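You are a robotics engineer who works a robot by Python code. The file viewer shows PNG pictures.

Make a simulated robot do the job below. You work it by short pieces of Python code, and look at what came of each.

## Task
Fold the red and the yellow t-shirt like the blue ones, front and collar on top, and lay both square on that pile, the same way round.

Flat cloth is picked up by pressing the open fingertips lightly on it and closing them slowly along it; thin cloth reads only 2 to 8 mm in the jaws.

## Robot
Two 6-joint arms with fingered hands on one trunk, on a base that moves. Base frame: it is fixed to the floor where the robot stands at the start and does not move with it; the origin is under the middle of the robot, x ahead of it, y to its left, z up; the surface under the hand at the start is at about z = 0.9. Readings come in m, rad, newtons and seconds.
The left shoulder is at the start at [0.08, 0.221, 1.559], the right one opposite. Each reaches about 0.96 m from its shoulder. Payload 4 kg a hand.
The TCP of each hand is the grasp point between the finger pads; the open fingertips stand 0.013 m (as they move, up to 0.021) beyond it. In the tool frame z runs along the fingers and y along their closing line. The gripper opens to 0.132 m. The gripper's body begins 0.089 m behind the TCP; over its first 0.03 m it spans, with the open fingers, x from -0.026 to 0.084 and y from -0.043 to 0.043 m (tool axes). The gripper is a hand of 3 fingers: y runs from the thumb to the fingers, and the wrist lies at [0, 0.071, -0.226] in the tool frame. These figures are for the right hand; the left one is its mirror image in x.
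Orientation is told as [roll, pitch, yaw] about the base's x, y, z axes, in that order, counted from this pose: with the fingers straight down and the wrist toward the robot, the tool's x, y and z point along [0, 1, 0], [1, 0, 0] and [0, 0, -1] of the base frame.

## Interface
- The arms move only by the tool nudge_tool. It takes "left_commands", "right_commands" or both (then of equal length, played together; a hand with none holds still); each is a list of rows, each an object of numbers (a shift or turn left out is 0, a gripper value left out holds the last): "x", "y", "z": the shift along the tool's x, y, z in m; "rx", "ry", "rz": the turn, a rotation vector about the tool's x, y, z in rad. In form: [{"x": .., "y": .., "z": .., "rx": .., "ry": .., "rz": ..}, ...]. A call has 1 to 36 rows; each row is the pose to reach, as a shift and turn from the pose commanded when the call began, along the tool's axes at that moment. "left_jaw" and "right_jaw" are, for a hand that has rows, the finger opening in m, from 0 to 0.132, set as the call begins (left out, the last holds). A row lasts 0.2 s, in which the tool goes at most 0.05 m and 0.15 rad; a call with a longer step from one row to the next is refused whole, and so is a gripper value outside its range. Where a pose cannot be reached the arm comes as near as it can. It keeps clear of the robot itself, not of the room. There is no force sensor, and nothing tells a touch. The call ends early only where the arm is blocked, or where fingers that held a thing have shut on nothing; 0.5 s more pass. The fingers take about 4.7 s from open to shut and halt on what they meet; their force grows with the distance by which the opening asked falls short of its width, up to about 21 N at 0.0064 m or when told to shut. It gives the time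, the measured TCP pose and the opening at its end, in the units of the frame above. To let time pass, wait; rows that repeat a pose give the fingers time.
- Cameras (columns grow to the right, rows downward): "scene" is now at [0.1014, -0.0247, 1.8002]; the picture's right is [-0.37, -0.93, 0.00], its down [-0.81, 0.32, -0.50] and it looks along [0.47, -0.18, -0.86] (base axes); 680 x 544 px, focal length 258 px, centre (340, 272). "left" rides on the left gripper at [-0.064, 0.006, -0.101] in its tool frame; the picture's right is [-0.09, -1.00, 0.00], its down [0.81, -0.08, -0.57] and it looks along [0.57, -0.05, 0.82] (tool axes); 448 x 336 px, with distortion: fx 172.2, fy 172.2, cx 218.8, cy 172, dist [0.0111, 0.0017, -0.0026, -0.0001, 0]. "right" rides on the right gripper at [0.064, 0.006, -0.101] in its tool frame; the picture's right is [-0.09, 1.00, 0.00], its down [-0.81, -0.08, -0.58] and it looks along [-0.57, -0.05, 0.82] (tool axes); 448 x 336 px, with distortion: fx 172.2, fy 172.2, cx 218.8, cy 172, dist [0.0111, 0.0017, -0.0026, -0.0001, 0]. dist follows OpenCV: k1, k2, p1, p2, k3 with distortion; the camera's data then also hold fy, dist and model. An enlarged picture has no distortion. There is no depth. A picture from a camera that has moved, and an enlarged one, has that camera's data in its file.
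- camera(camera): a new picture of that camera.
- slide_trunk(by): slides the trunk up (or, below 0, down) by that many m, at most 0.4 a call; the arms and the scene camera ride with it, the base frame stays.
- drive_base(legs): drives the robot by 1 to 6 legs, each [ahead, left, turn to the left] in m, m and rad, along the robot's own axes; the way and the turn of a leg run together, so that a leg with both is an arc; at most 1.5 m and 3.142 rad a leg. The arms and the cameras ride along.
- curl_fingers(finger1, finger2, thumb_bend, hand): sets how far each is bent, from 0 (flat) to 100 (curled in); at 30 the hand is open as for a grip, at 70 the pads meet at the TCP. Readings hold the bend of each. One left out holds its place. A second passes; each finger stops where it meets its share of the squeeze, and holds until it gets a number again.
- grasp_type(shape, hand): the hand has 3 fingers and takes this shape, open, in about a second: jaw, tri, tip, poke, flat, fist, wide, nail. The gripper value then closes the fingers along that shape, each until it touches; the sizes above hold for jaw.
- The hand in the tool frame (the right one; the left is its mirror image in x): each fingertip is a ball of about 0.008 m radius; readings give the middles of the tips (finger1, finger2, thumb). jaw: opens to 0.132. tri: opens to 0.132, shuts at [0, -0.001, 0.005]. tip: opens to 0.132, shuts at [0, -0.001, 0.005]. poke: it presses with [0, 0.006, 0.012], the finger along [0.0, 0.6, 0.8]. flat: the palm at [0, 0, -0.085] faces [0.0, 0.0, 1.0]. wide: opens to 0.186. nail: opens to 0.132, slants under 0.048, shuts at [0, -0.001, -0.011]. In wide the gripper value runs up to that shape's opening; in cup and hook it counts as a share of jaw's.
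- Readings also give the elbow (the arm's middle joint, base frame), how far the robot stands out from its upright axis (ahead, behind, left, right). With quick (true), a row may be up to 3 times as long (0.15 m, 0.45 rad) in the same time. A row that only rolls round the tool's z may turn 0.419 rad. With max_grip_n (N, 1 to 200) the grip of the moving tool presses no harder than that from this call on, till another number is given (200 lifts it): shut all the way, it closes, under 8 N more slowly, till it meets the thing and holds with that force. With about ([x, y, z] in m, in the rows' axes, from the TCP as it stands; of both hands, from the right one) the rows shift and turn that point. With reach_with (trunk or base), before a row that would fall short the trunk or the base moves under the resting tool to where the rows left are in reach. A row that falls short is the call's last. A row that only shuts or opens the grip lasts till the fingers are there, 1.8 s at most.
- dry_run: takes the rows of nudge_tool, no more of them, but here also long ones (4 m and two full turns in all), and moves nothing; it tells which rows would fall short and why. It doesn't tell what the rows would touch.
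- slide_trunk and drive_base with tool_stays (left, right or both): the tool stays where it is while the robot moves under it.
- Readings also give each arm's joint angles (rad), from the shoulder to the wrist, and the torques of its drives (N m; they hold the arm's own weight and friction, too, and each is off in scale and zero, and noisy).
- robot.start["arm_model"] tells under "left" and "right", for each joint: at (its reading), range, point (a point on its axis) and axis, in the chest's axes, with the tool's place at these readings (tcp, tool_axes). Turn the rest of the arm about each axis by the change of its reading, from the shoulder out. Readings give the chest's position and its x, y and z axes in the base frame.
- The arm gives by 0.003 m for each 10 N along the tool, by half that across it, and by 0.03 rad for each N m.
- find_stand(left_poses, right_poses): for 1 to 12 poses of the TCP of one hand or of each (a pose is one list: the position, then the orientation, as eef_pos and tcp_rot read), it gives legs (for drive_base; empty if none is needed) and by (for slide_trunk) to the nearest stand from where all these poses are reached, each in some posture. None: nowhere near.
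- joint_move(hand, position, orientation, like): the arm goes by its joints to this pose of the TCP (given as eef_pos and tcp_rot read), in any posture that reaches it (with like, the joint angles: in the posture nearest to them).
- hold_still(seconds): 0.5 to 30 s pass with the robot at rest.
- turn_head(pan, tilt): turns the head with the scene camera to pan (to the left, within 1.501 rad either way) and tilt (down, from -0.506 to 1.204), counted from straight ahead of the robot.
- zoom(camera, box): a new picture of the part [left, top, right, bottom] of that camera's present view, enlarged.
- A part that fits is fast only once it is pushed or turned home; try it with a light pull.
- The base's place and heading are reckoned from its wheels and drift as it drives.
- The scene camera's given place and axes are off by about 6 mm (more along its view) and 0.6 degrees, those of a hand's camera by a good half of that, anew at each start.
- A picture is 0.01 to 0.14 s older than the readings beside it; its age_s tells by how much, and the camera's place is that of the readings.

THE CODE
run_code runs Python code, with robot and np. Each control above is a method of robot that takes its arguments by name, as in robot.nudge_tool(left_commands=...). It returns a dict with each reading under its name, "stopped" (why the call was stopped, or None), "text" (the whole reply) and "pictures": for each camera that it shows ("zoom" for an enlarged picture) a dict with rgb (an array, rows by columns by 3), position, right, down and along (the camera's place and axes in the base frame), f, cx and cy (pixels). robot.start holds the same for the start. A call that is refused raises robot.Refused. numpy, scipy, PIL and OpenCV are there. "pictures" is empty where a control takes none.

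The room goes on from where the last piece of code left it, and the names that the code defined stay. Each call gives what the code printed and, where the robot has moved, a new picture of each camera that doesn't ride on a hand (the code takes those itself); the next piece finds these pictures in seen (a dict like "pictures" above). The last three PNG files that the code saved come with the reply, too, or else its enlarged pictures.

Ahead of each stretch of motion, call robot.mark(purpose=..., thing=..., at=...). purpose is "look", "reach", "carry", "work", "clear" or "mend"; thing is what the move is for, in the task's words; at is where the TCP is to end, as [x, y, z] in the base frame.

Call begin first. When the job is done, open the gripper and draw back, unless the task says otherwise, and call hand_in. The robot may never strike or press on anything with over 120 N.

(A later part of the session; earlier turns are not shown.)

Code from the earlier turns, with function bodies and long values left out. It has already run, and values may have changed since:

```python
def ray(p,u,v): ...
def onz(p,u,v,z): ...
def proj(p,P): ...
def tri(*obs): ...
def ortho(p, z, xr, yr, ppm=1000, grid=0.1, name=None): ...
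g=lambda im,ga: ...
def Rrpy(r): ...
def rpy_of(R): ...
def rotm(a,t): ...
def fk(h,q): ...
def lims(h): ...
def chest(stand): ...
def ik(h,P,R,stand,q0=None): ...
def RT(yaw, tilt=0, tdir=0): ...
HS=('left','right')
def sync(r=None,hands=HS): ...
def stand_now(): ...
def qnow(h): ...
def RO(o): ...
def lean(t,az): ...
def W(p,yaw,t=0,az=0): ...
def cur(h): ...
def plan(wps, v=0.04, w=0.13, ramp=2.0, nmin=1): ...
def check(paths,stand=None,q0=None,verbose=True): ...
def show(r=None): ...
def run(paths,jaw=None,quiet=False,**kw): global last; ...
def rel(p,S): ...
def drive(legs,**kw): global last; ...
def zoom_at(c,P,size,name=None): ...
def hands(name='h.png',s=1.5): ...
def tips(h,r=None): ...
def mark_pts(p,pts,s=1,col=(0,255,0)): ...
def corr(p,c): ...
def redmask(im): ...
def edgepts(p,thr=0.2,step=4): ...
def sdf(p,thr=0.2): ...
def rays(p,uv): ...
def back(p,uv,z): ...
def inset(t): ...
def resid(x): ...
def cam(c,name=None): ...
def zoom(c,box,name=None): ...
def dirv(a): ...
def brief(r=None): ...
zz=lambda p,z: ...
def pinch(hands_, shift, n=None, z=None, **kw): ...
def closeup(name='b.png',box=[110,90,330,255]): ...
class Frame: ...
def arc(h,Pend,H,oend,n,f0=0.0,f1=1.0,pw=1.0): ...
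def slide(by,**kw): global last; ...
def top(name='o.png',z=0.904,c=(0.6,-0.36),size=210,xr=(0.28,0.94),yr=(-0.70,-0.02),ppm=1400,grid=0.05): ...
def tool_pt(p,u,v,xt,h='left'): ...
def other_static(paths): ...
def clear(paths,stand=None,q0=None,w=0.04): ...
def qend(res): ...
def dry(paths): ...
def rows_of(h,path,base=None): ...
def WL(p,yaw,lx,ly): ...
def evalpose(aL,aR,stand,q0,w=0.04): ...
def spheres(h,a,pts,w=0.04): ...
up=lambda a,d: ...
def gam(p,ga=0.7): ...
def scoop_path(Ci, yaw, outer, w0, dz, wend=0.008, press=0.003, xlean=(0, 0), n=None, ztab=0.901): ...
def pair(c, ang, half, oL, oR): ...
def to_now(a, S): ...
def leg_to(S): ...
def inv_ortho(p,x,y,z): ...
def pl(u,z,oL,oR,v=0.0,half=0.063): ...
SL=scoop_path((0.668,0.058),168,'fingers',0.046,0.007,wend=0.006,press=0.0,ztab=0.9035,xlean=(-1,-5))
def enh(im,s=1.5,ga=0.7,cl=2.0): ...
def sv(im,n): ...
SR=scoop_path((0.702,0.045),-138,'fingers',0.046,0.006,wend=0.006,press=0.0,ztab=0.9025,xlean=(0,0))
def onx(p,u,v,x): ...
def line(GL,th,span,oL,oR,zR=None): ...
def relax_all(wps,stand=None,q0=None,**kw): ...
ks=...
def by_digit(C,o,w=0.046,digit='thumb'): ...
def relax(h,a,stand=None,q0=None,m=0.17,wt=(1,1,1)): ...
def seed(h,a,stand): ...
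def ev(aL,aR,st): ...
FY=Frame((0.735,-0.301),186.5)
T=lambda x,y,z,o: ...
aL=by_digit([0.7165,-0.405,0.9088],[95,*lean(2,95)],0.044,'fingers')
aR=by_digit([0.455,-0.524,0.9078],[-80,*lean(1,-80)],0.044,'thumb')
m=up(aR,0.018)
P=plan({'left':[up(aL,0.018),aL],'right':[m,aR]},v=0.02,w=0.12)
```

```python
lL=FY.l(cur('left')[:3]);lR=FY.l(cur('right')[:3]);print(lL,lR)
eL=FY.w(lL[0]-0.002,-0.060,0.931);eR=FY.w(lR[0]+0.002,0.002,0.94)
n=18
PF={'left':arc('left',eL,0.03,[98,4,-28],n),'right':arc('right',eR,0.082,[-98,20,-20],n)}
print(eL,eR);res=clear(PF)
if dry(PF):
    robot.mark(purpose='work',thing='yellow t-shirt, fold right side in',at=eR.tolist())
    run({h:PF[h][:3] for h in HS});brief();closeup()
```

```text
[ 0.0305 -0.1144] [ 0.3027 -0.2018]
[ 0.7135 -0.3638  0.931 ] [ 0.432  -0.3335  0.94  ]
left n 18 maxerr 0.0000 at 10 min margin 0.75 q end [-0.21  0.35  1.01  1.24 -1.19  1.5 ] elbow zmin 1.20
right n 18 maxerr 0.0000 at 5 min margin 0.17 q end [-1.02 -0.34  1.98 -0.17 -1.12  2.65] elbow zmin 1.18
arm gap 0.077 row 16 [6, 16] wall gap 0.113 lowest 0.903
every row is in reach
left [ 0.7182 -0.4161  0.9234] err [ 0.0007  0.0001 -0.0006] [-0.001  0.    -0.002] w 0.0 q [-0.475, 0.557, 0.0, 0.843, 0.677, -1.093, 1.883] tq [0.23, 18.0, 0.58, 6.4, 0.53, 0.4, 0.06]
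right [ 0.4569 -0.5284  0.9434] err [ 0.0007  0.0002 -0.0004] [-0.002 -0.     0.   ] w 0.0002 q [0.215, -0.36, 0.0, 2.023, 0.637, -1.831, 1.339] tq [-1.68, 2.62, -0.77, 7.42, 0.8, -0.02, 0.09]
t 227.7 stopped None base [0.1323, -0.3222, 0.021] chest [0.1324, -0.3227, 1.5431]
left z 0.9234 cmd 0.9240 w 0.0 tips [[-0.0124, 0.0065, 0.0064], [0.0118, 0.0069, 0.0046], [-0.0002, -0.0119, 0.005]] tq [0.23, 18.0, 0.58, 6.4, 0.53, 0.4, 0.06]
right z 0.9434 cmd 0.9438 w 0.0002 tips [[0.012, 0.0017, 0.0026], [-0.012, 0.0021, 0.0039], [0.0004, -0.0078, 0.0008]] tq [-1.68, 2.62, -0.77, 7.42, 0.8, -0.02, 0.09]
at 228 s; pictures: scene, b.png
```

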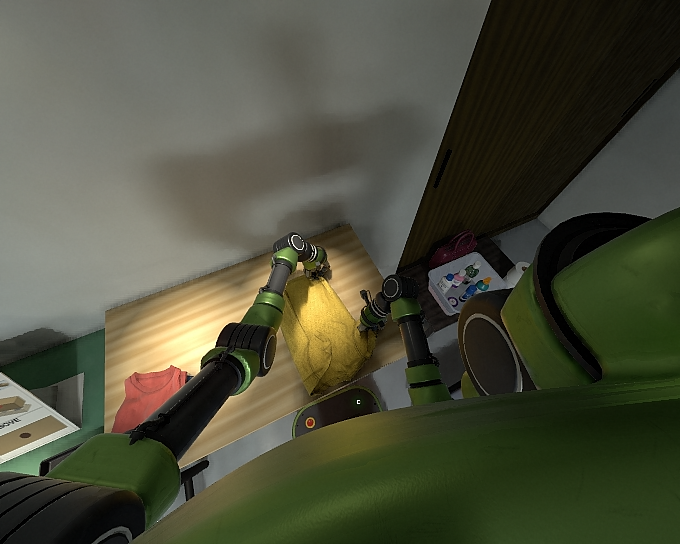

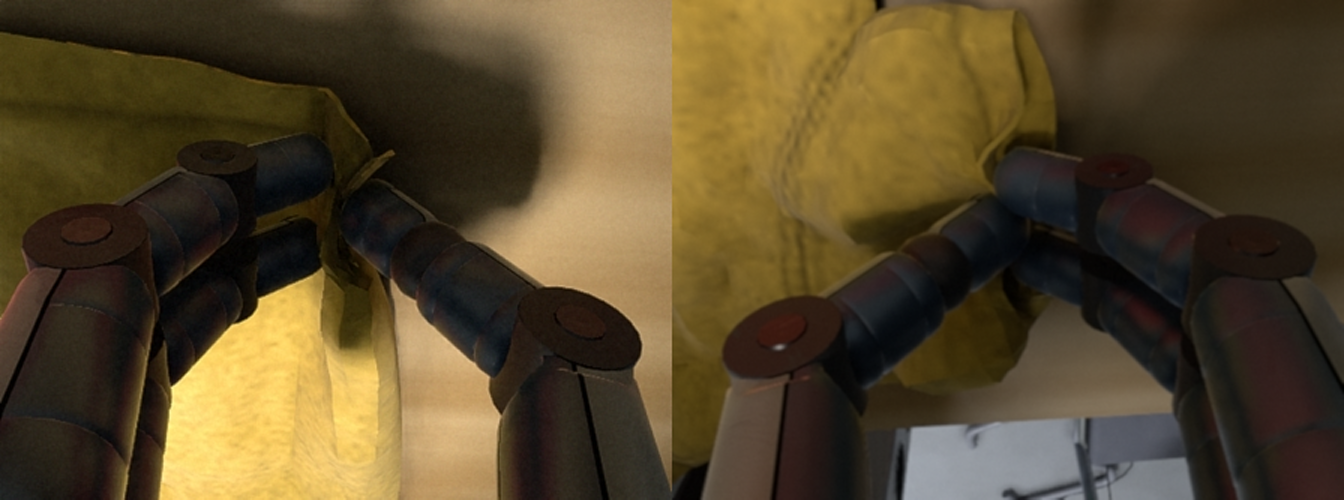

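```python
run({h:PF[h][3:] for h in HS});brief();hands();closeup();p=top()
```

```text
left [ 0.7146 -0.3634  0.9304] err [ 0.0011  0.0004 -0.0006] [-0.    -0.001 -0.003] w 0.0 q [-0.222, 0.36, 0.0, 0.998, 1.244, -1.183, 1.484] tq [0.59, 13.85, 1.17, 6.52, 0.76, 0.14, -0.06]
right [ 0.4329 -0.3326  0.94  ] err [0.0009 0.0009 0.    ] [ 0.001 -0.001  0.003] w 0.0 q [-1.019, -0.349, 0.0, 1.977, -0.173, -1.11, 2.649] tq [-1.53, 2.63, -0.95, 7.46, 0.01, 0.55, 0.11]
t 231.1 stopped None base [0.1323, -0.3222, 0.021] chest [0.1328, -0.3222, 1.5431]
left z 0.9304 cmd 0.9310 w 0.0 tips [[-0.0123, 0.0066, 0.0053], [0.0125, 0.0056, 0.0055], [-0.0002, -0.0119, 0.005]] tq [0.59, 13.85, 1.17, 6.52, 0.76, 0.14, -0.06]
right z 0.9400 cmd 0.9400 w 0.0 tips [[0.0117, 0.0005, 0.0023], [-0.0126, 0.0016, 0.0047], [0.0004, -0.0078, 0.0008]] tq [-1.53, 2.63, -0.95, 7.46, 0.01, 0.55, 0.11]
at 231 s; pictures: scene, h.png, b.png, o.png
```

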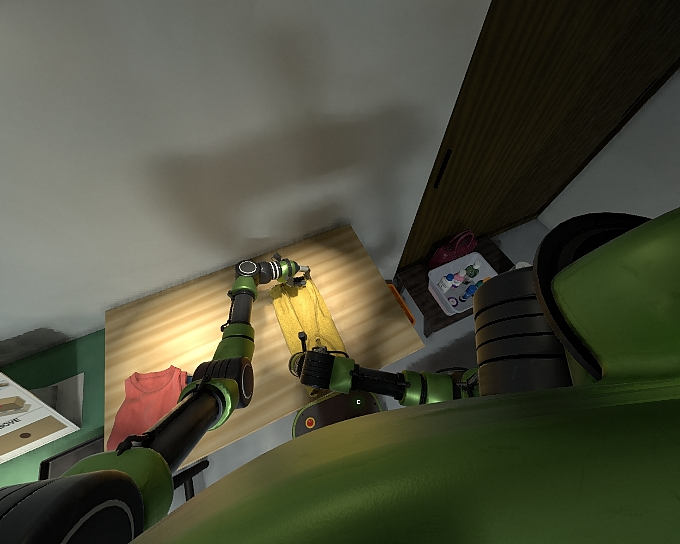

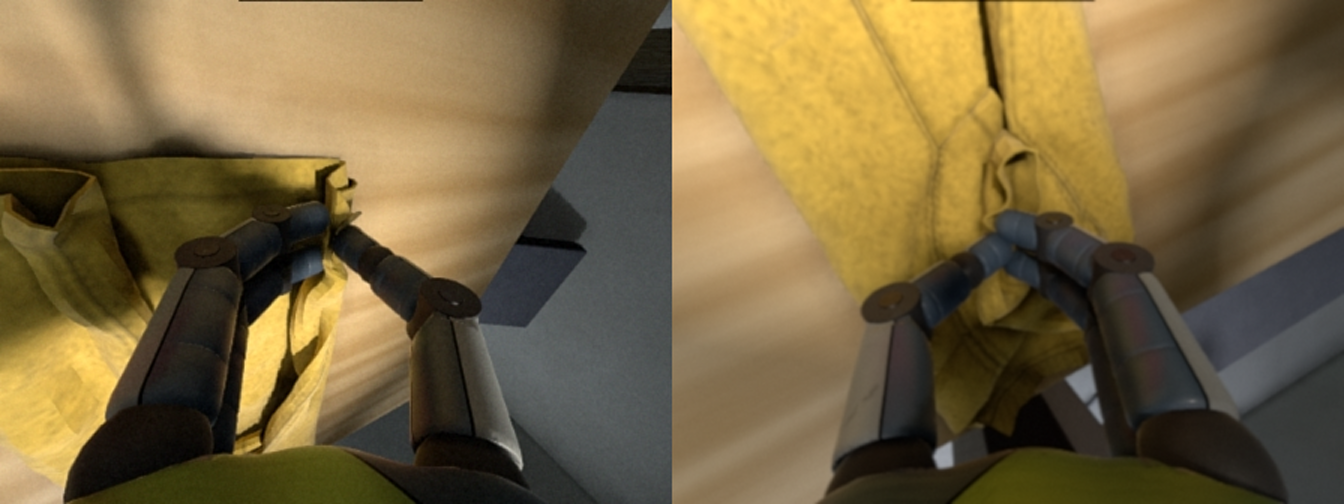

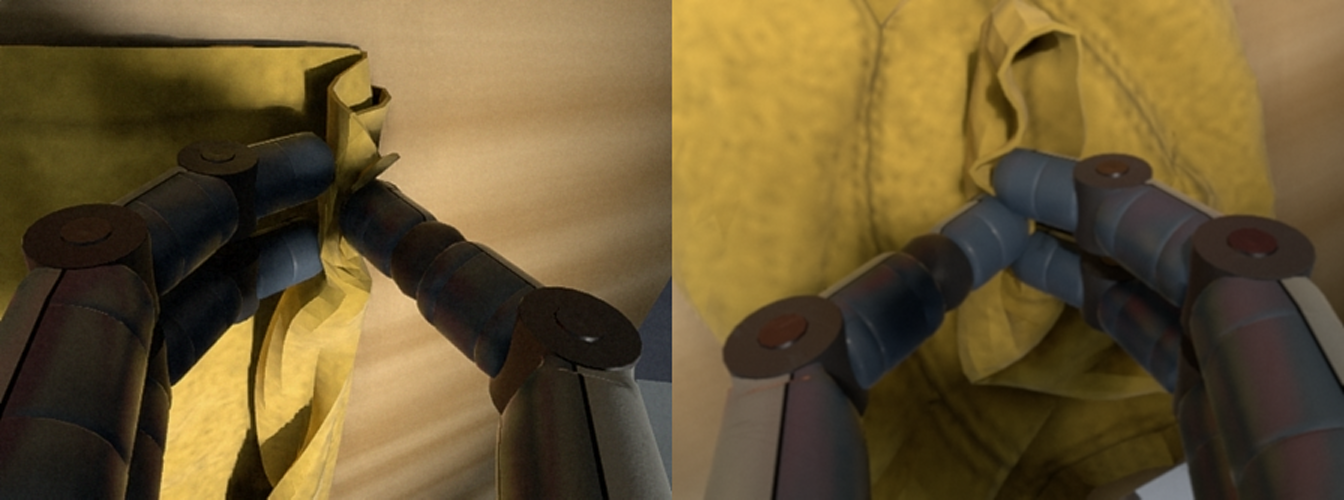

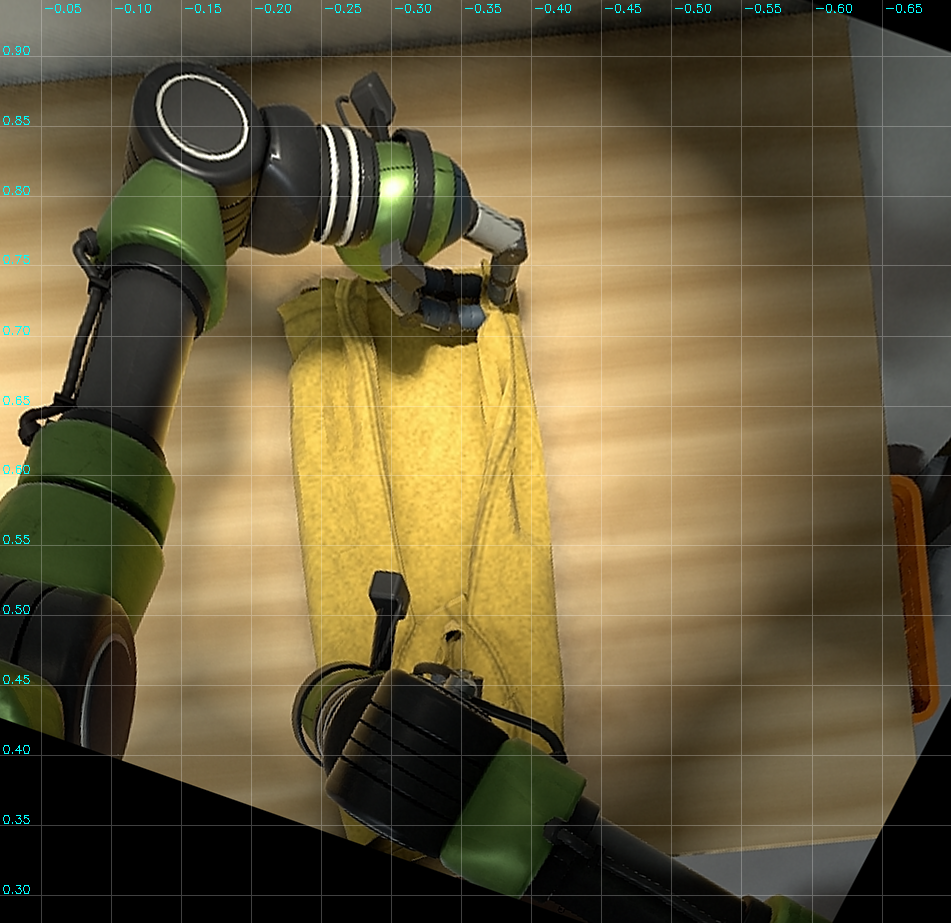

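```python
A={'left':[WL(FY.w(0.028,-0.052,0.930),98,4,-28)],'right':[WL(FY.w(0.305,0.012,0.938),-98,20,-19)]}
P=plan(A,v=0.012,w=0.1,ramp=1.0)
robot.mark(purpose='work',thing='yellow t-shirt, fold right side in',at=A['right'][0][:3].tolist())
run(P,quiet=True)
B={'left':[WL(FY.w(0.028,-0.020,0.929),98,4,-18)],'right':[WL(FY.w(0.305,0.040,0.938),-97,18,-9)]}
P=plan(B,v=0.0045,w=0.1,ramp=1.0);clear(P)
robot.mark(purpose='clear',thing='yellow t-shirt, right side',at=B['right'][0][:3].tolist())
run(P,jaw=0.044);brief();print(tips('left'));closeup();p=top();z=zoom_at('scene',[0.70,-0.33,0.92],70,'z.png')
```

```text
left n 9 maxerr 0.0000 at 8 min margin 0.78 q end [-0.2   0.31  1.15  1.02 -1.23  1.63] elbow zmin 1.20
right n 9 maxerr 0.0000 at 0 min margin 0.34 q end [-0.99 -0.35  1.98 -0.   -0.98  2.59] elbow zmin 1.18
arm gap 0.075 row 0 [6, 16] wall gap 0.114 lowest 0.905
left [ 0.7104 -0.3235  0.9279] err [ 0.001   0.0005 -0.0011] [-0.002  0.002 -0.002] w 0.0439 q [-0.206, 0.316, 0.0, 1.136, 1.028, -1.22, 1.616] tq [-0.28, 13.94, 1.19, 7.57, 0.53, 0.15, 0.21]
right [ 0.4284 -0.2958  0.9374] err [ 0.001  -0.     -0.0006] [0.001 0.    0.003] w 0.0444 q [-0.984, -0.358, 0.0, 1.977, 0.0, -0.967, 2.58] tq [-1.89, 3.92, -0.71, 7.44, 0.2, 0.71, 0.0]
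t 234.3 stopped None base [0.1323, -0.3222, 0.021] chest [0.1326, -0.3221, 1.5431]
left z 0.9279 cmd 0.9290 w 0.0439 tips [[-0.0121, 0.0295, 0.0048], [0.0121, 0.0299, 0.0047], [-0.0005, -0.0309, 0.0035]] tq [-0.28, 13.94, 1.19, 7.57, 0.53, 0.15, 0.21]
right z 0.9374 cmd 0.9380 w 0.0444 tips [[0.0114, 0.0304, 0.0041], [-0.0121, 0.0299, 0.0047], [0.0, -0.0308, 0.004]] tq [-1.89, 3.92, -0.71, 7.44, 0.2, 0.71, 0.0]
[[ 0.719  -0.2956  0.9143]
 [ 0.6949 -0.2986  0.9137]
 [ 0.715  -0.3536  0.9344]]
at 234 s; pictures: scene, b.png, o.png, z.png
```

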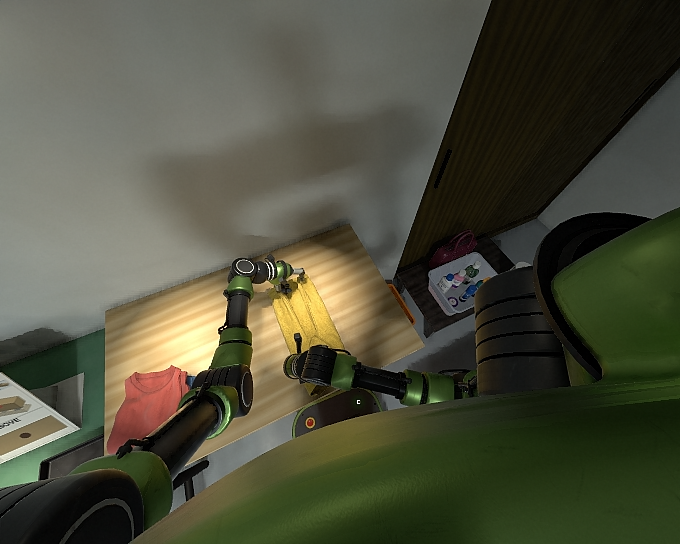

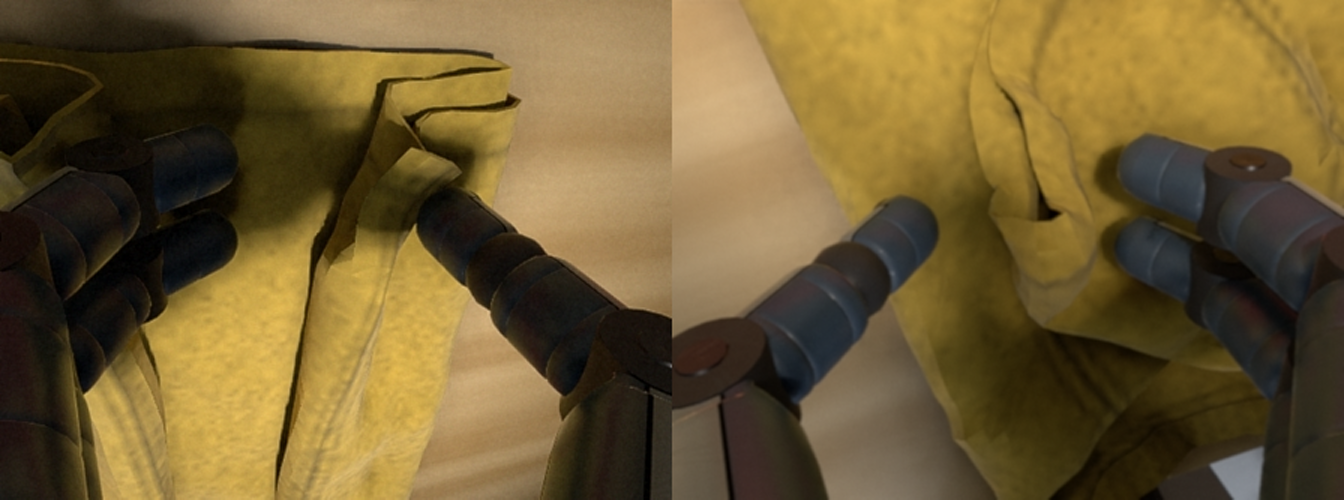

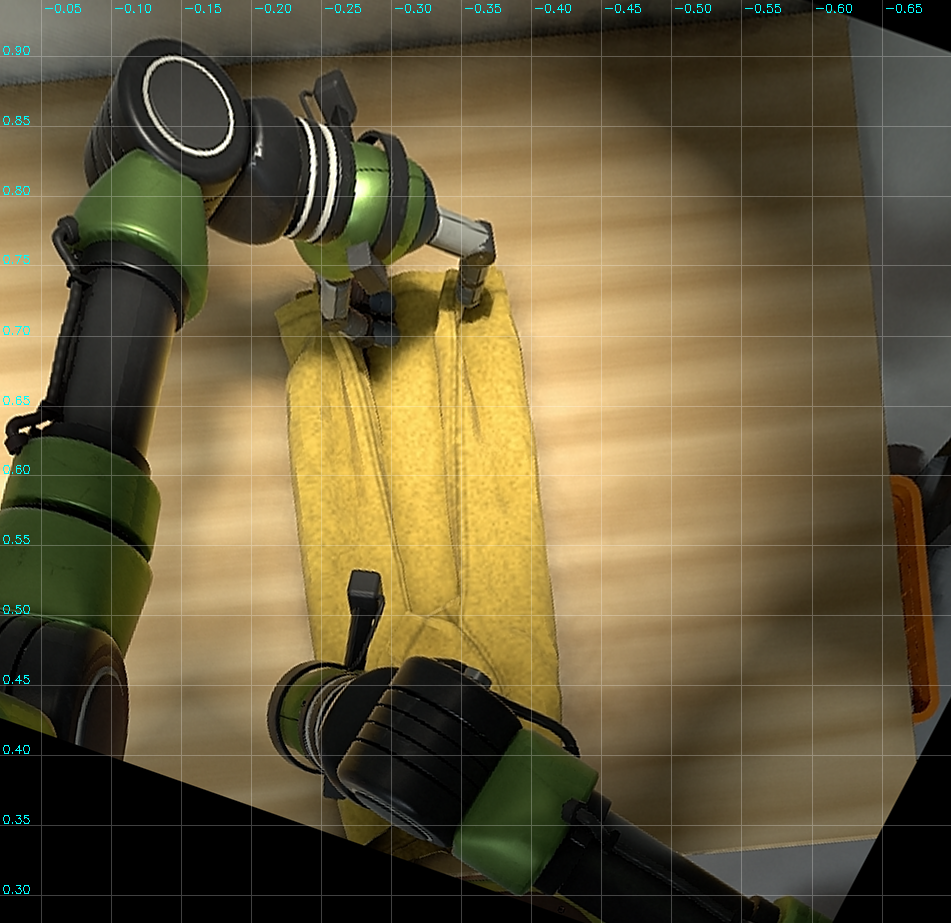

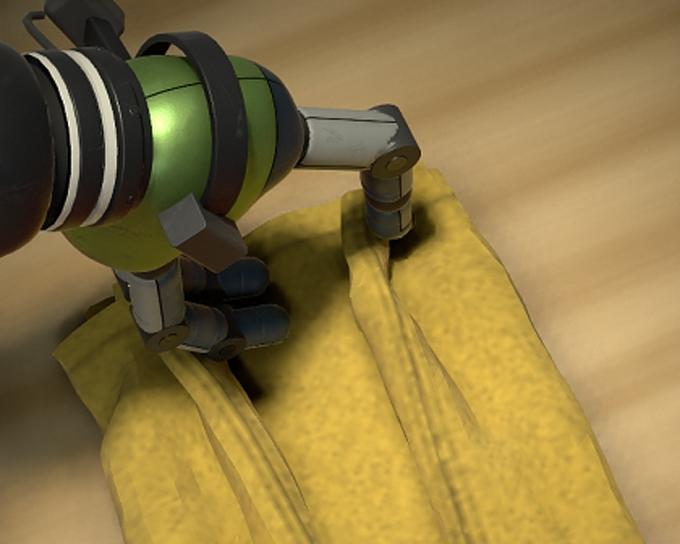

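```python
C={'left':[WL(FY.w(0.026,-0.006,0.932),98,4,-9),WL(FY.w(0.026,0.010,0.937),98,4,-2)],'right':[WL(FY.w(0.303,0.058,0.935),-96,17,-4),WL(FY.w(0.301,0.078,0.935),-95,17,0)]}
P=plan(C,v=0.008,w=0.06,ramp=1.0);clear(P)
if dry(P):
    robot.mark(purpose='work',thing='yellow t-shirt, smooth the right flap',at=C['right'][-1][:3].tolist())
    run(P);brief();hands();closeup();p=top()
```

```text
left n 7 maxerr 0.0000 at 6 min margin 0.73 q end [-0.26  0.3   1.28  0.69 -1.28  1.82] elbow zmin 1.20
right n 7 maxerr 0.0000 at 6 min margin 0.43 q end [-0.97 -0.33  1.94  0.16 -0.85  2.49] elbow zmin 1.18
arm gap 0.071 row 6 [8, 18] wall gap 0.117 lowest 0.909
every row is in reach
left [ 0.7086 -0.2936  0.9356] err [ 0.0006  0.0004 -0.0014] [-0.003 -0.001 -0.002] w 0.0439 q [-0.264, 0.305, 0.0, 1.264, 0.698, -1.271, 1.81] tq [-0.29, 13.73, 0.56, 7.11, 0.42, 0.44, 0.05]
right [ 0.4279 -0.2574  0.9348] err [ 0.0008  0.0002 -0.0002] [-0.001  0.001  0.001] w 0.0444 q [-0.969, -0.339, 0.0, 1.939, 0.157, -0.841, 2.484] tq [-1.02, 4.06, -0.78, 7.53, 0.39, 0.69, -0.04]
t 236.1 stopped None base [0.1323, -0.3222, 0.021] chest [0.1324, -0.3223, 1.5431]
left z 0.9356 cmd 0.9370 w 0.0439 tips [[-0.0121, 0.0295, 0.0048], [0.0121, 0.0299, 0.0047], [-0.0005, -0.0309, 0.0035]] tq [-0.29, 13.73, 0.56, 7.11, 0.42, 0.44, 0.05]
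right z 0.9348 cmd 0.9350 w 0.0444 tips [[0.0114, 0.0304, 0.0041], [-0.0121, 0.0299, 0.0047], [0.0, -0.0308, 0.004]] tq [-1.02, 4.06, -0.78, 7.53, 0.39, 0.69, -0.04]
at 236 s; pictures: scene, h.png, b.png, o.png
```

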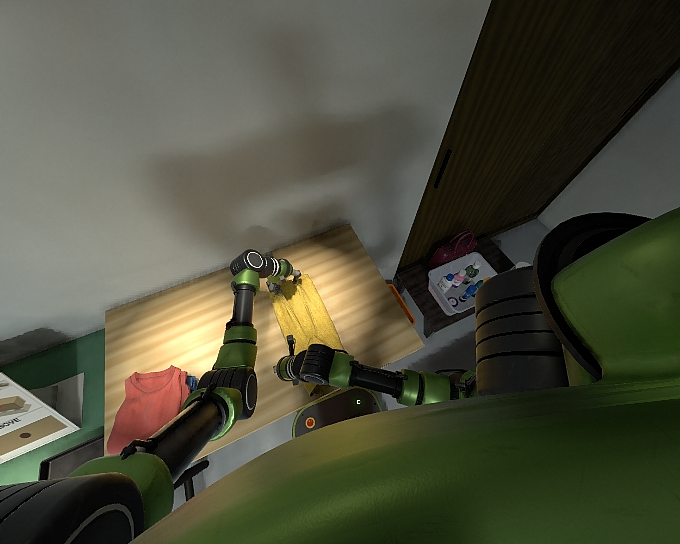

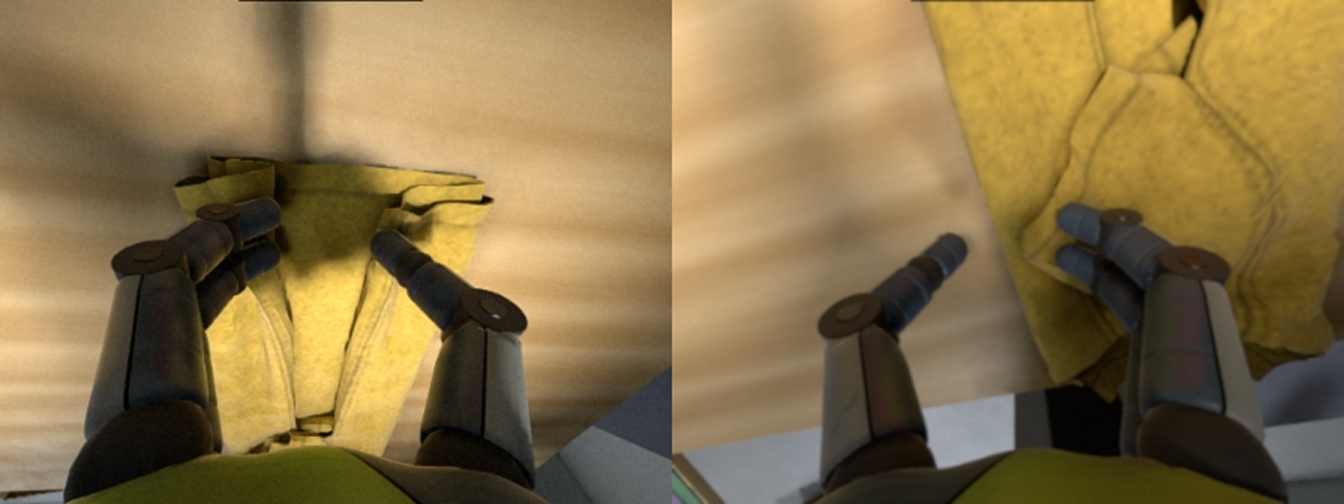

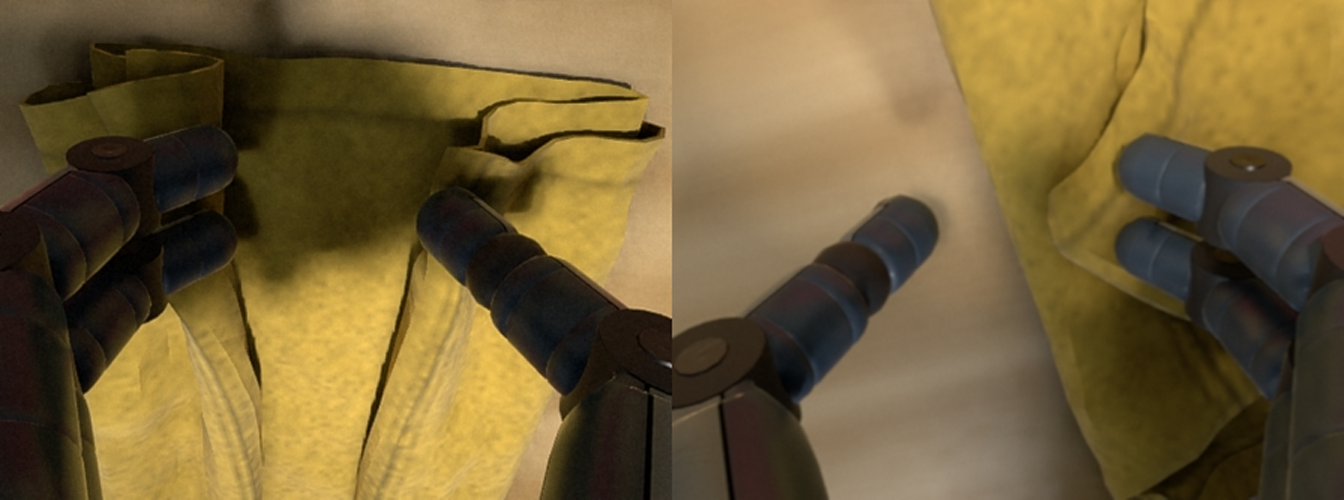

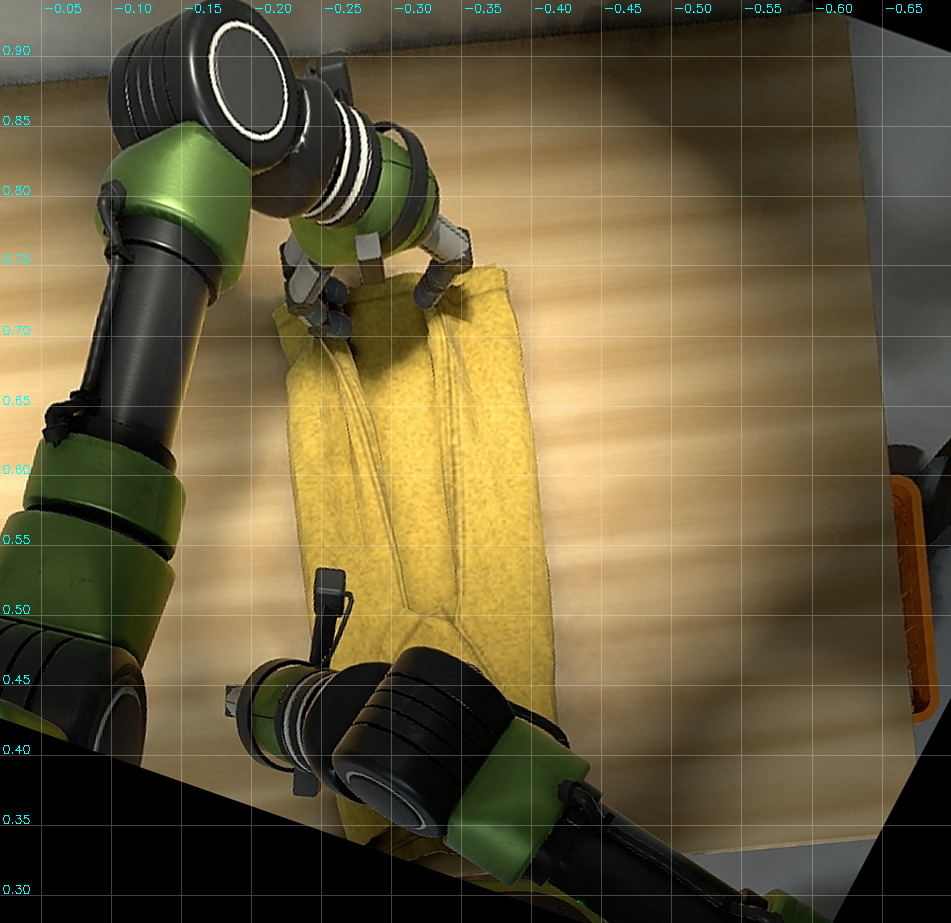

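```python
print(lims('left'),lims('right'))
for k in ['oL','oR']:
    print(k,globals().get(k))
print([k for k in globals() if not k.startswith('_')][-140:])
pr=cam('right');ortho(pr,0.91,(0.26,0.56),(-0.50,-0.18),ppm=2800,grid=0.02,name='o.png')
z=zoom('right',[200,130,448,316],'b.png')
```

```text
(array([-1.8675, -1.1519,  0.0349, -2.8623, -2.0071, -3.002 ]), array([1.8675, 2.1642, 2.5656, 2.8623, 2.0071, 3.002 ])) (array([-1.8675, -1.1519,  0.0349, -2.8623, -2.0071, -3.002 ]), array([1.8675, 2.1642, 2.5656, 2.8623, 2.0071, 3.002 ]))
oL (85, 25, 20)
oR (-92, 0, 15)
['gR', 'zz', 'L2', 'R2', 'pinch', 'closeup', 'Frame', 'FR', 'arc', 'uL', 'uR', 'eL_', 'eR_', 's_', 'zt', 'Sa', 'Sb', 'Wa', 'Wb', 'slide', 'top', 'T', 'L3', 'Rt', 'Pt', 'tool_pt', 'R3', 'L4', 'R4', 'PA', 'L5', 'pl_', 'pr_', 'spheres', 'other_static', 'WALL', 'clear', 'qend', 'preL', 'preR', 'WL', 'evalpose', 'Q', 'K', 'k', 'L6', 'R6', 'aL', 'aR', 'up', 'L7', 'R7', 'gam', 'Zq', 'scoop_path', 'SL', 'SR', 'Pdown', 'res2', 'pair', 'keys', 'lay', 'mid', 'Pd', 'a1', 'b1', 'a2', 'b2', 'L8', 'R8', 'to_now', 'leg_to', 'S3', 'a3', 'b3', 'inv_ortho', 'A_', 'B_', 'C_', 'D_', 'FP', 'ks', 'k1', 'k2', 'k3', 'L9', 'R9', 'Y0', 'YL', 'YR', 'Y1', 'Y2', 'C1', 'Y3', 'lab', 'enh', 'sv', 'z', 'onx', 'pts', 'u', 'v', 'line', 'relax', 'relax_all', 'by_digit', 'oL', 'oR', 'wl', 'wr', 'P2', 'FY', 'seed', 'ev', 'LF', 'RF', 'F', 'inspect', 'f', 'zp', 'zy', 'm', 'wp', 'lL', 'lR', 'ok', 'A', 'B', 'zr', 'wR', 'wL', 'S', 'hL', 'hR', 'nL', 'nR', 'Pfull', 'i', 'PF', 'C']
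at 236 s; pictures: o.png, b.png
```

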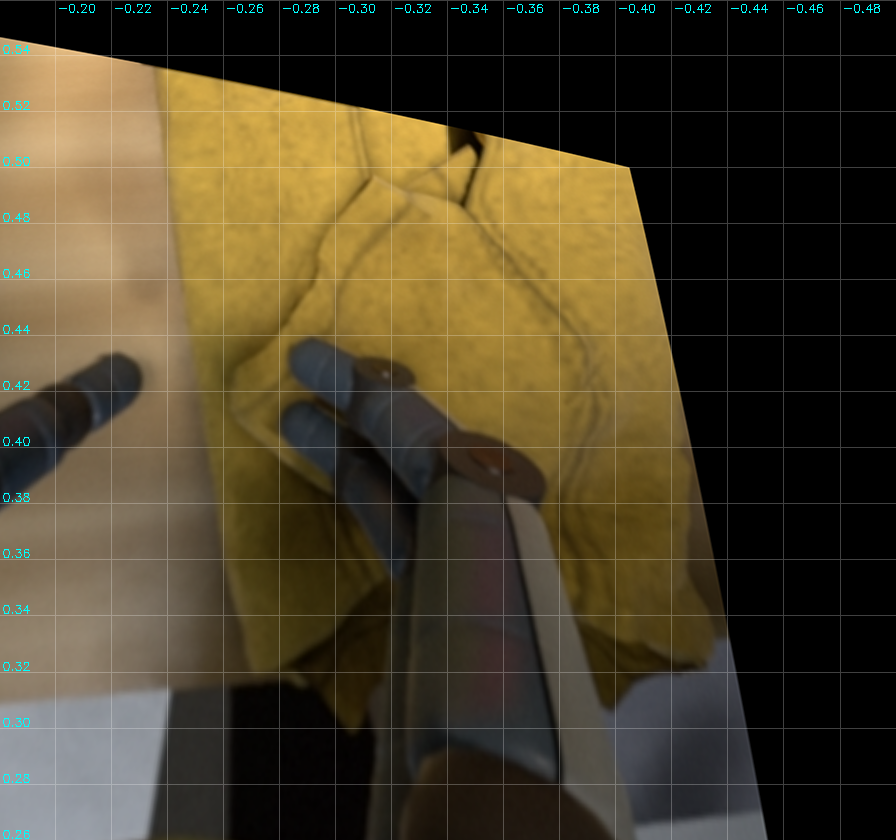

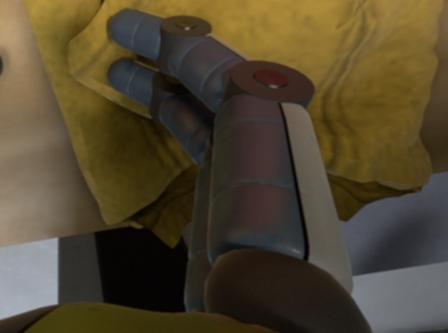

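```python
np.set_printoptions(precision=3,suppress=True,linewidth=160)
for k in ['L3','R3','L4','R4','L5','preL','preR','L6','R6','L7','R7','L8','R8','L9','R9','S3','k1','k2','k3']:
    v=globals().get(k)
    try: print(k,np.array(v,float).round(3).tolist() if np.array(v).size<=14 else np.array(v).shape)
    except Exception as e: print(k,type(v))
print(SL[0],SL[-1],SR[0],SR[-1])
print(np.array(ks).round(3))
```

```text
L3 <class 'dict'>
R3 <class 'dict'>
L4 <class 'dict'>
R4 <class 'dict'>
L5 <class 'dict'>
preL [0.684, -0.172, 0.955, 97.0, -4.0, -5.0]
preR [0.556, -0.19, 0.955, -95.0, 8.0, 0.0]
L6 <class 'dict'>
R6 <class 'dict'>
L7 <class 'dict'>
R7 <class 'dict'>
L8 <class 'dict'>
R8 <class 'dict'>
L9 <class 'dict'>
R9 <class 'dict'>
S3 [-0.04, -0.03, 0.091, 1.578]
k1 [[0.501, 0.211, 0.966, 163.0, -8.0, -3.0], [0.477, 0.087, 0.966, -42.0, -2.0, 6.0]]
k2 [[0.522, 0.207, 0.972, 163.0, -4.0, -1.0], [0.498, 0.083, 0.972, -42.0, 0.0, 4.0]]
k3 [[0.53, 0.205, 1.0, 163.0, 0.0, 0.0], [0.506, 0.081, 1.0, -45.0, 4.0, 4.0]]
[  0.637   0.065   0.919 168.      5.341  -6.348] [  0.656   0.061   0.919 168.     17.148  -8.857] [   0.679    0.024    0.918 -138.       4.127    3.716] [   0.693    0.037    0.918 -138.      11.761   10.59 ]
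[[[   0.789   -0.202    1.35   153.      50.     -15.   ]
  [   0.811   -0.448    1.35  -146.      50.      14.   ]]

 [[   0.829   -0.201    1.305  153.      48.     -15.   ]
  [   0.851   -0.449    1.305 -142.      48.      14.   ]]

 [[   0.789   -0.201    1.245  152.      44.     -15.   ]
  [   0.811   -0.449    1.245 -143.      44.      13.   ]]

 [[   0.609   -0.203    1.085  150.      33.     -14.   ]
  [   0.631   -0.451    1.085 -150.      33.       8.   ]]

 [[   0.449   -0.208    0.965  146.      22.     -13.   ]
  [   0.471   -0.456    0.965 -160.      22.       0.   ]]

 [[   0.379   -0.211    0.934  143.      18.     -13.   ]
  [   0.401   -0.459    0.934 -166.      18.      -2.   ]]]
at 236 s; pictures: none, as the robot has not moved
```

```python
def halfposes(yL,yR):
    sL=W([0.345,-0.283,0.915],yL,-4,yL);sR=W([0.357,-0.412,0.915],yR,-4,yR)
    return sL,sR
for st in [(-0.05,-0.39,0.11,1.56),(-0.02,-0.39,0.11,1.543),(-0.05,-0.36,0.06,1.543),(-0.05,-0.39,0.11,1.48)]:
    print(st)
    for yL,yR in [(165,-152),(155,-142),(145,-132)]:
        print(' start',yL,yR,ev(*halfposes(yL,yR),st))
```

```text
(-0.05, -0.39, 0.11, 1.56)
 start 165 -152 gap 0.079 [28, 28] L e0.000 m0.17 R e0.000 m0.17 | L[-9.  1. -7.] R[ 9. -1.  7.]
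 start 155 -142 gap 0.062 [22, 22] L e0.000 m0.17 R e0.000 m0.17 | L[-3.  0. -2.] R[ 2. -0.  2.]
 start 145 -132 gap 0.054 [28, 28] L e0.000 m0.36 R e0.000 m0.36 | L[ 0.  0. -0.] R[-0.  0.  0.]
(-0.02, -0.39, 0.11, 1.543)
 start 165 -152 gap 0.080 [28, 28] L e0.000 m0.17 R e0.000 m0.17 | L[-10.   1.  -8.] R[10. -1.  9.]
 start 155 -142 gap 0.066 [28, 28] L e0.000 m0.17 R e0.000 m0.17 | L[-4.  0. -3.] R[ 4. -1.  3.]
 start 145 -132 gap 0.054 [28, 28] L e0.000 m0.31 R e0.000 m0.28 | L[0. 0. 0.] R[0. 0. 0.]
(-0.05, -0.36, 0.06, 1.543)
 start 165 -152 gap 0.078 [28, 28] L e0.000 m0.17 R e0.000 m0.17 | L[-12.   1. -10.] R[ 6. -0.  5.]
 start 155 -142 gap 0.065 [22, 22] L e0.000 m0.17 R e0.000 m0.18 | L[-6.  0. -5.] R[0. 0. 0.]
 start 145 -132 gap 0.054 [28, 28] L e0.000 m0.20 R e0.000 m0.46 | L[-0.  0. -0.] R[ 0. -0.  0.]
(-0.05, -0.39, 0.11, 1.48)
 start 165 -152 gap 0.076 [28, 28] L e0.000 m0.17 R e0.000 m0.17 | L[-12.   2.  -8.] R[11.  0.  8.]
 start 155 -142 gap 0.065 [28, 28] L e0.000 m0.17 R e0.000 m0.17 | L[-5.  1. -3.] R[ 4. -0.  3.]
 start 145 -132 gap 0.054 [28, 28] L e0.000 m0.27 R e0.000 m0.28 | L[ 0.  0. -0.] R[-0.  0.  0.]
at 236 s; pictures: none, as the robot has not moved
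```

```python
print('thumb-outer start')
for st in [(-0.05,-0.38,0.11,1.543),(0.0,-0.37,0.11,1.543),(0.0,-0.37,0.11,1.58),(0.04,-0.37,0.11,1.58)]:
    for d in (0,20):
        sL=W([0.348,-0.287,0.915],6.5-d,4,6.5-d);sR=W([0.360,-0.410,0.915],6.5+d,4,6.5+d)
        print(st,d,ev(sL,sR,st))
print('thumb-outer end')
for st in [(0.12,-0.35,0.11,1.543),(0.2,-0.35,0.11,1.543),(0.12,-0.35,0.11,1.45)]:
    for t in (10,25):
        sL=W([0.675,-0.248,0.94],6.5,t,186.5);sR=W([0.689,-0.371,0.94],6.5,t,186.5)
        print(st,t,ev(sL,sR,st))
print('fingers-outer end')
for st in [(0.0,-0.37,0.11,1.45),(0.06,-0.37,0.11,1.543),(0.12,-0.36,0.11,1.543)]:
    for t in (15,28):
        sL=W([0.675,-0.248,0.94],168,t,186.5);sR=W([0.689,-0.371,0.94],-155,t,186.5)
        print(st,t,ev(sL,sR,st))
```

```text
thumb-outer start
(-0.05, -0.38, 0.11, 1.543) 0 gap -0.026 [20, 20] L e0.000 m0.17 R e0.000 m0.17 | L[ 6. 20. -3.] R[-5. 20.  7.]
(-0.05, -0.38, 0.11, 1.543) 20 gap -0.005 [20, 20] L e0.000 m0.17 R e0.000 m0.17 | L[ 2. 23. -7.] R[-1. 21. 12.]
(0.0, -0.37, 0.11, 1.543) 0 gap -0.025 [20, 20] L e0.000 m0.17 R e0.000 m0.17 | L[ 6. 18. -3.] R[-5. 18.  7.]
(0.0, -0.37, 0.11, 1.543) 20 gap -0.004 [20, 20] L e0.000 m0.17 R e0.000 m0.17 | L[ 3. 21. -8.] R[-2. 20. 12.]
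(0.0, -0.37, 0.11, 1.58) 0 gap -0.030 [20, 20] L e0.000 m0.17 R e0.000 m0.17 | L[ 4. 13. -2.] R[-4. 14.  5.]
(0.0, -0.37, 0.11, 1.58) 20 gap -0.012 [20, 20] L e0.000 m0.17 R e0.000 m0.17 | L[ 2. 17. -6.] R[-1. 15.  9.]
(0.04, -0.37, 0.11, 1.58) 0 gap -0.031 [20, 20] L e0.000 m0.17 R e0.000 m0.17 | L[ 4. 12. -2.] R[-4. 12.  5.]
(0.04, -0.37, 0.11, 1.58) 20 gap -0.012 [20, 20] L e0.000 m0.17 R e0.000 m0.17 | L[ 2. 15. -6.] R[-2. 14.  9.]
thumb-outer end
(0.12, -0.35, 0.11, 1.543) 10 gap -0.021 [20, 20] L e0.000 m0.17 R e0.000 m0.17 | L[11. 33. -2.] R[-9. 35.  9.]
(0.12, -0.35, 0.11, 1.543) 25 gap -0.013 [20, 20] L e0.000 m0.17 R e0.000 m0.17 | L[20. 45. -0.] R[-15.  48.  10.]
(0.2, -0.35, 0.11, 1.543) 10 gap -0.017 [20, 20] L e0.000 m0.17 R e0.000 m0.17 | L[11. 36. -3.] R[-9. 36. 10.]
(0.2, -0.35, 0.11, 1.543) 25 gap -0.011 [20, 20] L e0.000 m0.17 R e0.000 m0.17 | L[17. 49. -2.] R[-15.  50.  12.]
(0.12, -0.35, 0.11, 1.45) 10 gap -0.005 [20, 20] L e0.000 m0.17 R e0.000 m0.17 | L[15. 48. -5.] R[-12.  49.  14.]
(0.12, -0.35, 0.11, 1.45) 25 gap 0.005 [20, 20] L e0.000 m0.17 R e0.000 m0.17 | L[24. 59. -4.] R[-18.  62.  15.]
fingers-outer end
(0.0, -0.37, 0.11, 1.45) 15 gap 0.046 [22, 22] L e0.000 m0.17 R e0.000 m0.17 | L[-12.   0.  -2.] R[10. -0.  2.]
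(0.0, -0.37, 0.11, 1.45) 28 gap 0.048 [22, 22] L e0.000 m0.17 R e0.000 m0.17 | L[-9.  2. -3.] R[8. 1. 2.]
(0.06, -0.37, 0.11, 1.543) 15 gap 0.050 [22, 22] L e0.000 m0.17 R e0.000 m0.17 | L[-10.   0.  -4.] R[ 9. -0.  3.]
(0.06, -0.37, 0.11, 1.543) 28 gap 0.047 [22, 22] L e0.000 m0.17 R e0.000 m0.17 | L[-8. -1. -3.] R[ 7. -2.  2.]
(0.12, -0.36, 0.11, 1.543) 15 gap 0.055 [22, 22] L e0.000 m0.17 R e0.000 m0.17 | L[-13.   2.  -4.] R[11.  1.  4.]
(0.12, -0.36, 0.11, 1.543) 28 gap 0.054 [22, 22] L e0.000 m0.17 R e0.000 m0.17 | L[-14.   0.  -4.] R[12. -0.  3.]
at 236 s; pictures: none, as the robot has not moved
```

```python
for st in [(0.0,-0.382,0.113,1.47),(0.015,-0.382,0.113,1.49),(0.03,-0.38,0.113,1.51),(-0.02,-0.385,0.113,1.43)]:
    print(st)
    sL=W([0.336,-0.278,0.915],152,-4,152);sR=W([0.345,-0.424,0.915],-139,-4,-139)
    print('  start',ev(sL,sR,st))
    sL=W([0.51,-0.268,1.05],155,3,186.5);sR=W([0.525,-0.39,1.05],-142,3,186.5)
    print('  mid  ',ev(sL,sR,st))
    for t in (25,):
        sL=W([0.68,-0.248,0.94],158,t,186.5);sR=W([0.694,-0.371,0.94],-146,t,186.5)
        print('  end  ',t,ev(sL,sR,st))
        sL=W([0.725,-0.243,0.945],158,8,186.5);sR=W([0.739,-0.366,0.945],-146,8,186.5)
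        print('  brush',t,ev(sL,sR,st))
```

```text
(0.0, -0.382, 0.113, 1.47)
  start gap 0.079 [28, 28] L e0.000 m0.17 R e0.000 m0.17 | L[-4.  0. -3.] R[ 3. -0.  2.]
  mid   gap 0.037 [18, 18] L e0.000 m0.17 R e0.000 m0.17 | L[-8.  2.  1.] R[ 7.  2. -0.]
  end   25 gap 0.037 [22, 22] L e0.000 m0.20 R e0.000 m0.19 | L[ 0.  2. -0.] R[-0.  2.  1.]
  brush 25 gap 0.036 [22, 22] L e0.000 m0.22 R e0.000 m0.21 | L[ 0.  0. -0.] R[0. 0. 0.]
(0.015, -0.382, 0.113, 1.49)
  start gap 0.080 [28, 28] L e0.000 m0.17 R e0.000 m0.17 | L[-4.  0. -3.] R[ 4. -1.  3.]
  mid   gap 0.040 [18, 18] L e0.000 m0.17 R e0.000 m0.17 | L[-8.  2.  0.] R[7. 2. 0.]
  end   25 gap 0.036 [22, 22] L e0.000 m0.20 R e0.000 m0.19 | L[ 0.  1. -0.] R[-0.  1.  0.]
  brush 25 gap 0.036 [22, 22] L e0.000 m0.22 R e0.000 m0.21 | L[ 0.  0. -0.] R[-0.  0.  0.]
(0.03, -0.38, 0.113, 1.51)
  start gap 0.080 [28, 28] L e0.000 m0.17 R e0.000 m0.17 | L[-4. -0. -4.] R[ 4. -1.  3.]
  mid   gap 0.042 [18, 18] L e0.000 m0.17 R e0.000 m0.17 | L[-7.  2. -1.] R[7. 2. 1.]
  end   25 gap 0.036 [22, 22] L e0.000 m0.20 R e0.000 m0.19 | L[ 0.  0. -0.] R[-0.  0.  0.]
  brush 25 gap 0.036 [22, 22] L e0.000 m0.22 R e0.000 m0.20 | L[ 0.  0. -0.] R[-0.  0.  0.]
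(-0.02, -0.385, 0.113, 1.43)
  start gap 0.078 [28, 28] L e0.000 m0.17 R e0.000 m0.17 | L[-5.  1. -3.] R[ 4. -0.  2.]
  mid   gap 0.031 [18, 18] L e0.000 m0.17 R e0.000 m0.17 | L[-8.  3.  2.] R[ 8.  3. -1.]
  end   25 gap 0.038 [22, 22] L e0.000 m0.19 R e0.000 m0.17 | L[ 0.  3. -0.] R[-0.  3.  1.]
  brush 25 gap 0.036 [22, 22] L e0.000 m0.22 R e0.000 m0.20 | L[ 0.  0. -0.] R[-0.  0.  0.]
at 236 s; pictures: none, as the robot has not moved
```

```python
S=(0.025,-0.378,0.113,1.505)
hL=W([0.338,-0.278,1.0],147,-5,140);hR=W([0.349,-0.420,1.0],-134,-5,-127)
nL=to_now(hL,S);nR=to_now(hR,S);print(nL,nR)
aL=cur('left');aR=cur('right')
wR=[aR+[0,0.002,0.025,0,0,0],WL([0.43,-0.31,0.995],-108,12,2),WL([0.44,-0.37,1.0],-126,6,3),nR]
wL=[aL+[0,0.002,0.025,0,0,0],WL([0.66,-0.275,0.99],108,4,-2),WL([0.55,-0.25,1.0],126,4,-3),nL]
wp=relax_all({'left':wL,'right':wR})
P=plan(wp,v=0.04,w=0.13);clear(P)
if dry(P):
    robot.mark(purpose='reach',thing='yellow t-shirt, shoulder corners',at=hL[:3].tolist())
    run(P,quiet=True);p=top(name='o1.png')
    drive([leg_to(S)])
    hands();p=top(xr=(0.24,0.84),yr=(-0.62,-0.08),c=(0.52,-0.34))
```

```text
[  0.453  -0.251   1.    141.729   3.519  -3.552] [   0.451   -0.394    1.    -139.271    3.363    3.7  ]
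  eased left [142.   4.  -4.] -> [140.   3.  -5.]
left n 10 maxerr 0.0000 at 2 min margin 0.17 q end [-0.46 -0.49  2.25  0.25 -0.99  2.83] elbow zmin 1.17
right n 10 maxerr 0.0000 at 5 min margin 0.17 q end [-0.44 -0.52  2.26  0.24 -0.99  2.83] elbow zmin 1.18
arm gap 0.053 row 1 [8, 18] wall gap 0.118 lowest 0.928
every row is in reach
left [ 0.34  -0.278  0.999] err [0. 0. 0.] [0. 0. 0.] w 0.0439 q [-0.466, -0.492, 0.0, 2.236, 0.257, -0.976, 2.829] tq [0.52, -1.07, 0.67, 7.47, 0.13, 0.7, -0.05]
right [ 0.351 -0.42   0.999] err [0. 0. 0.] [0. 0. 0.] w 0.0444 q [-0.436, -0.524, 0.0, 2.257, 0.243, -0.976, 2.826] tq [-1.29, 0.39, -0.49, 7.55, 0.43, 0.52, 0.04]
t 240.9 stopped None base [0.023, -0.3769, 0.119] chest [0.0261, -0.3785, 1.5431]
at 241 s; pictures: scene, o1.png, h.png, o.png
```

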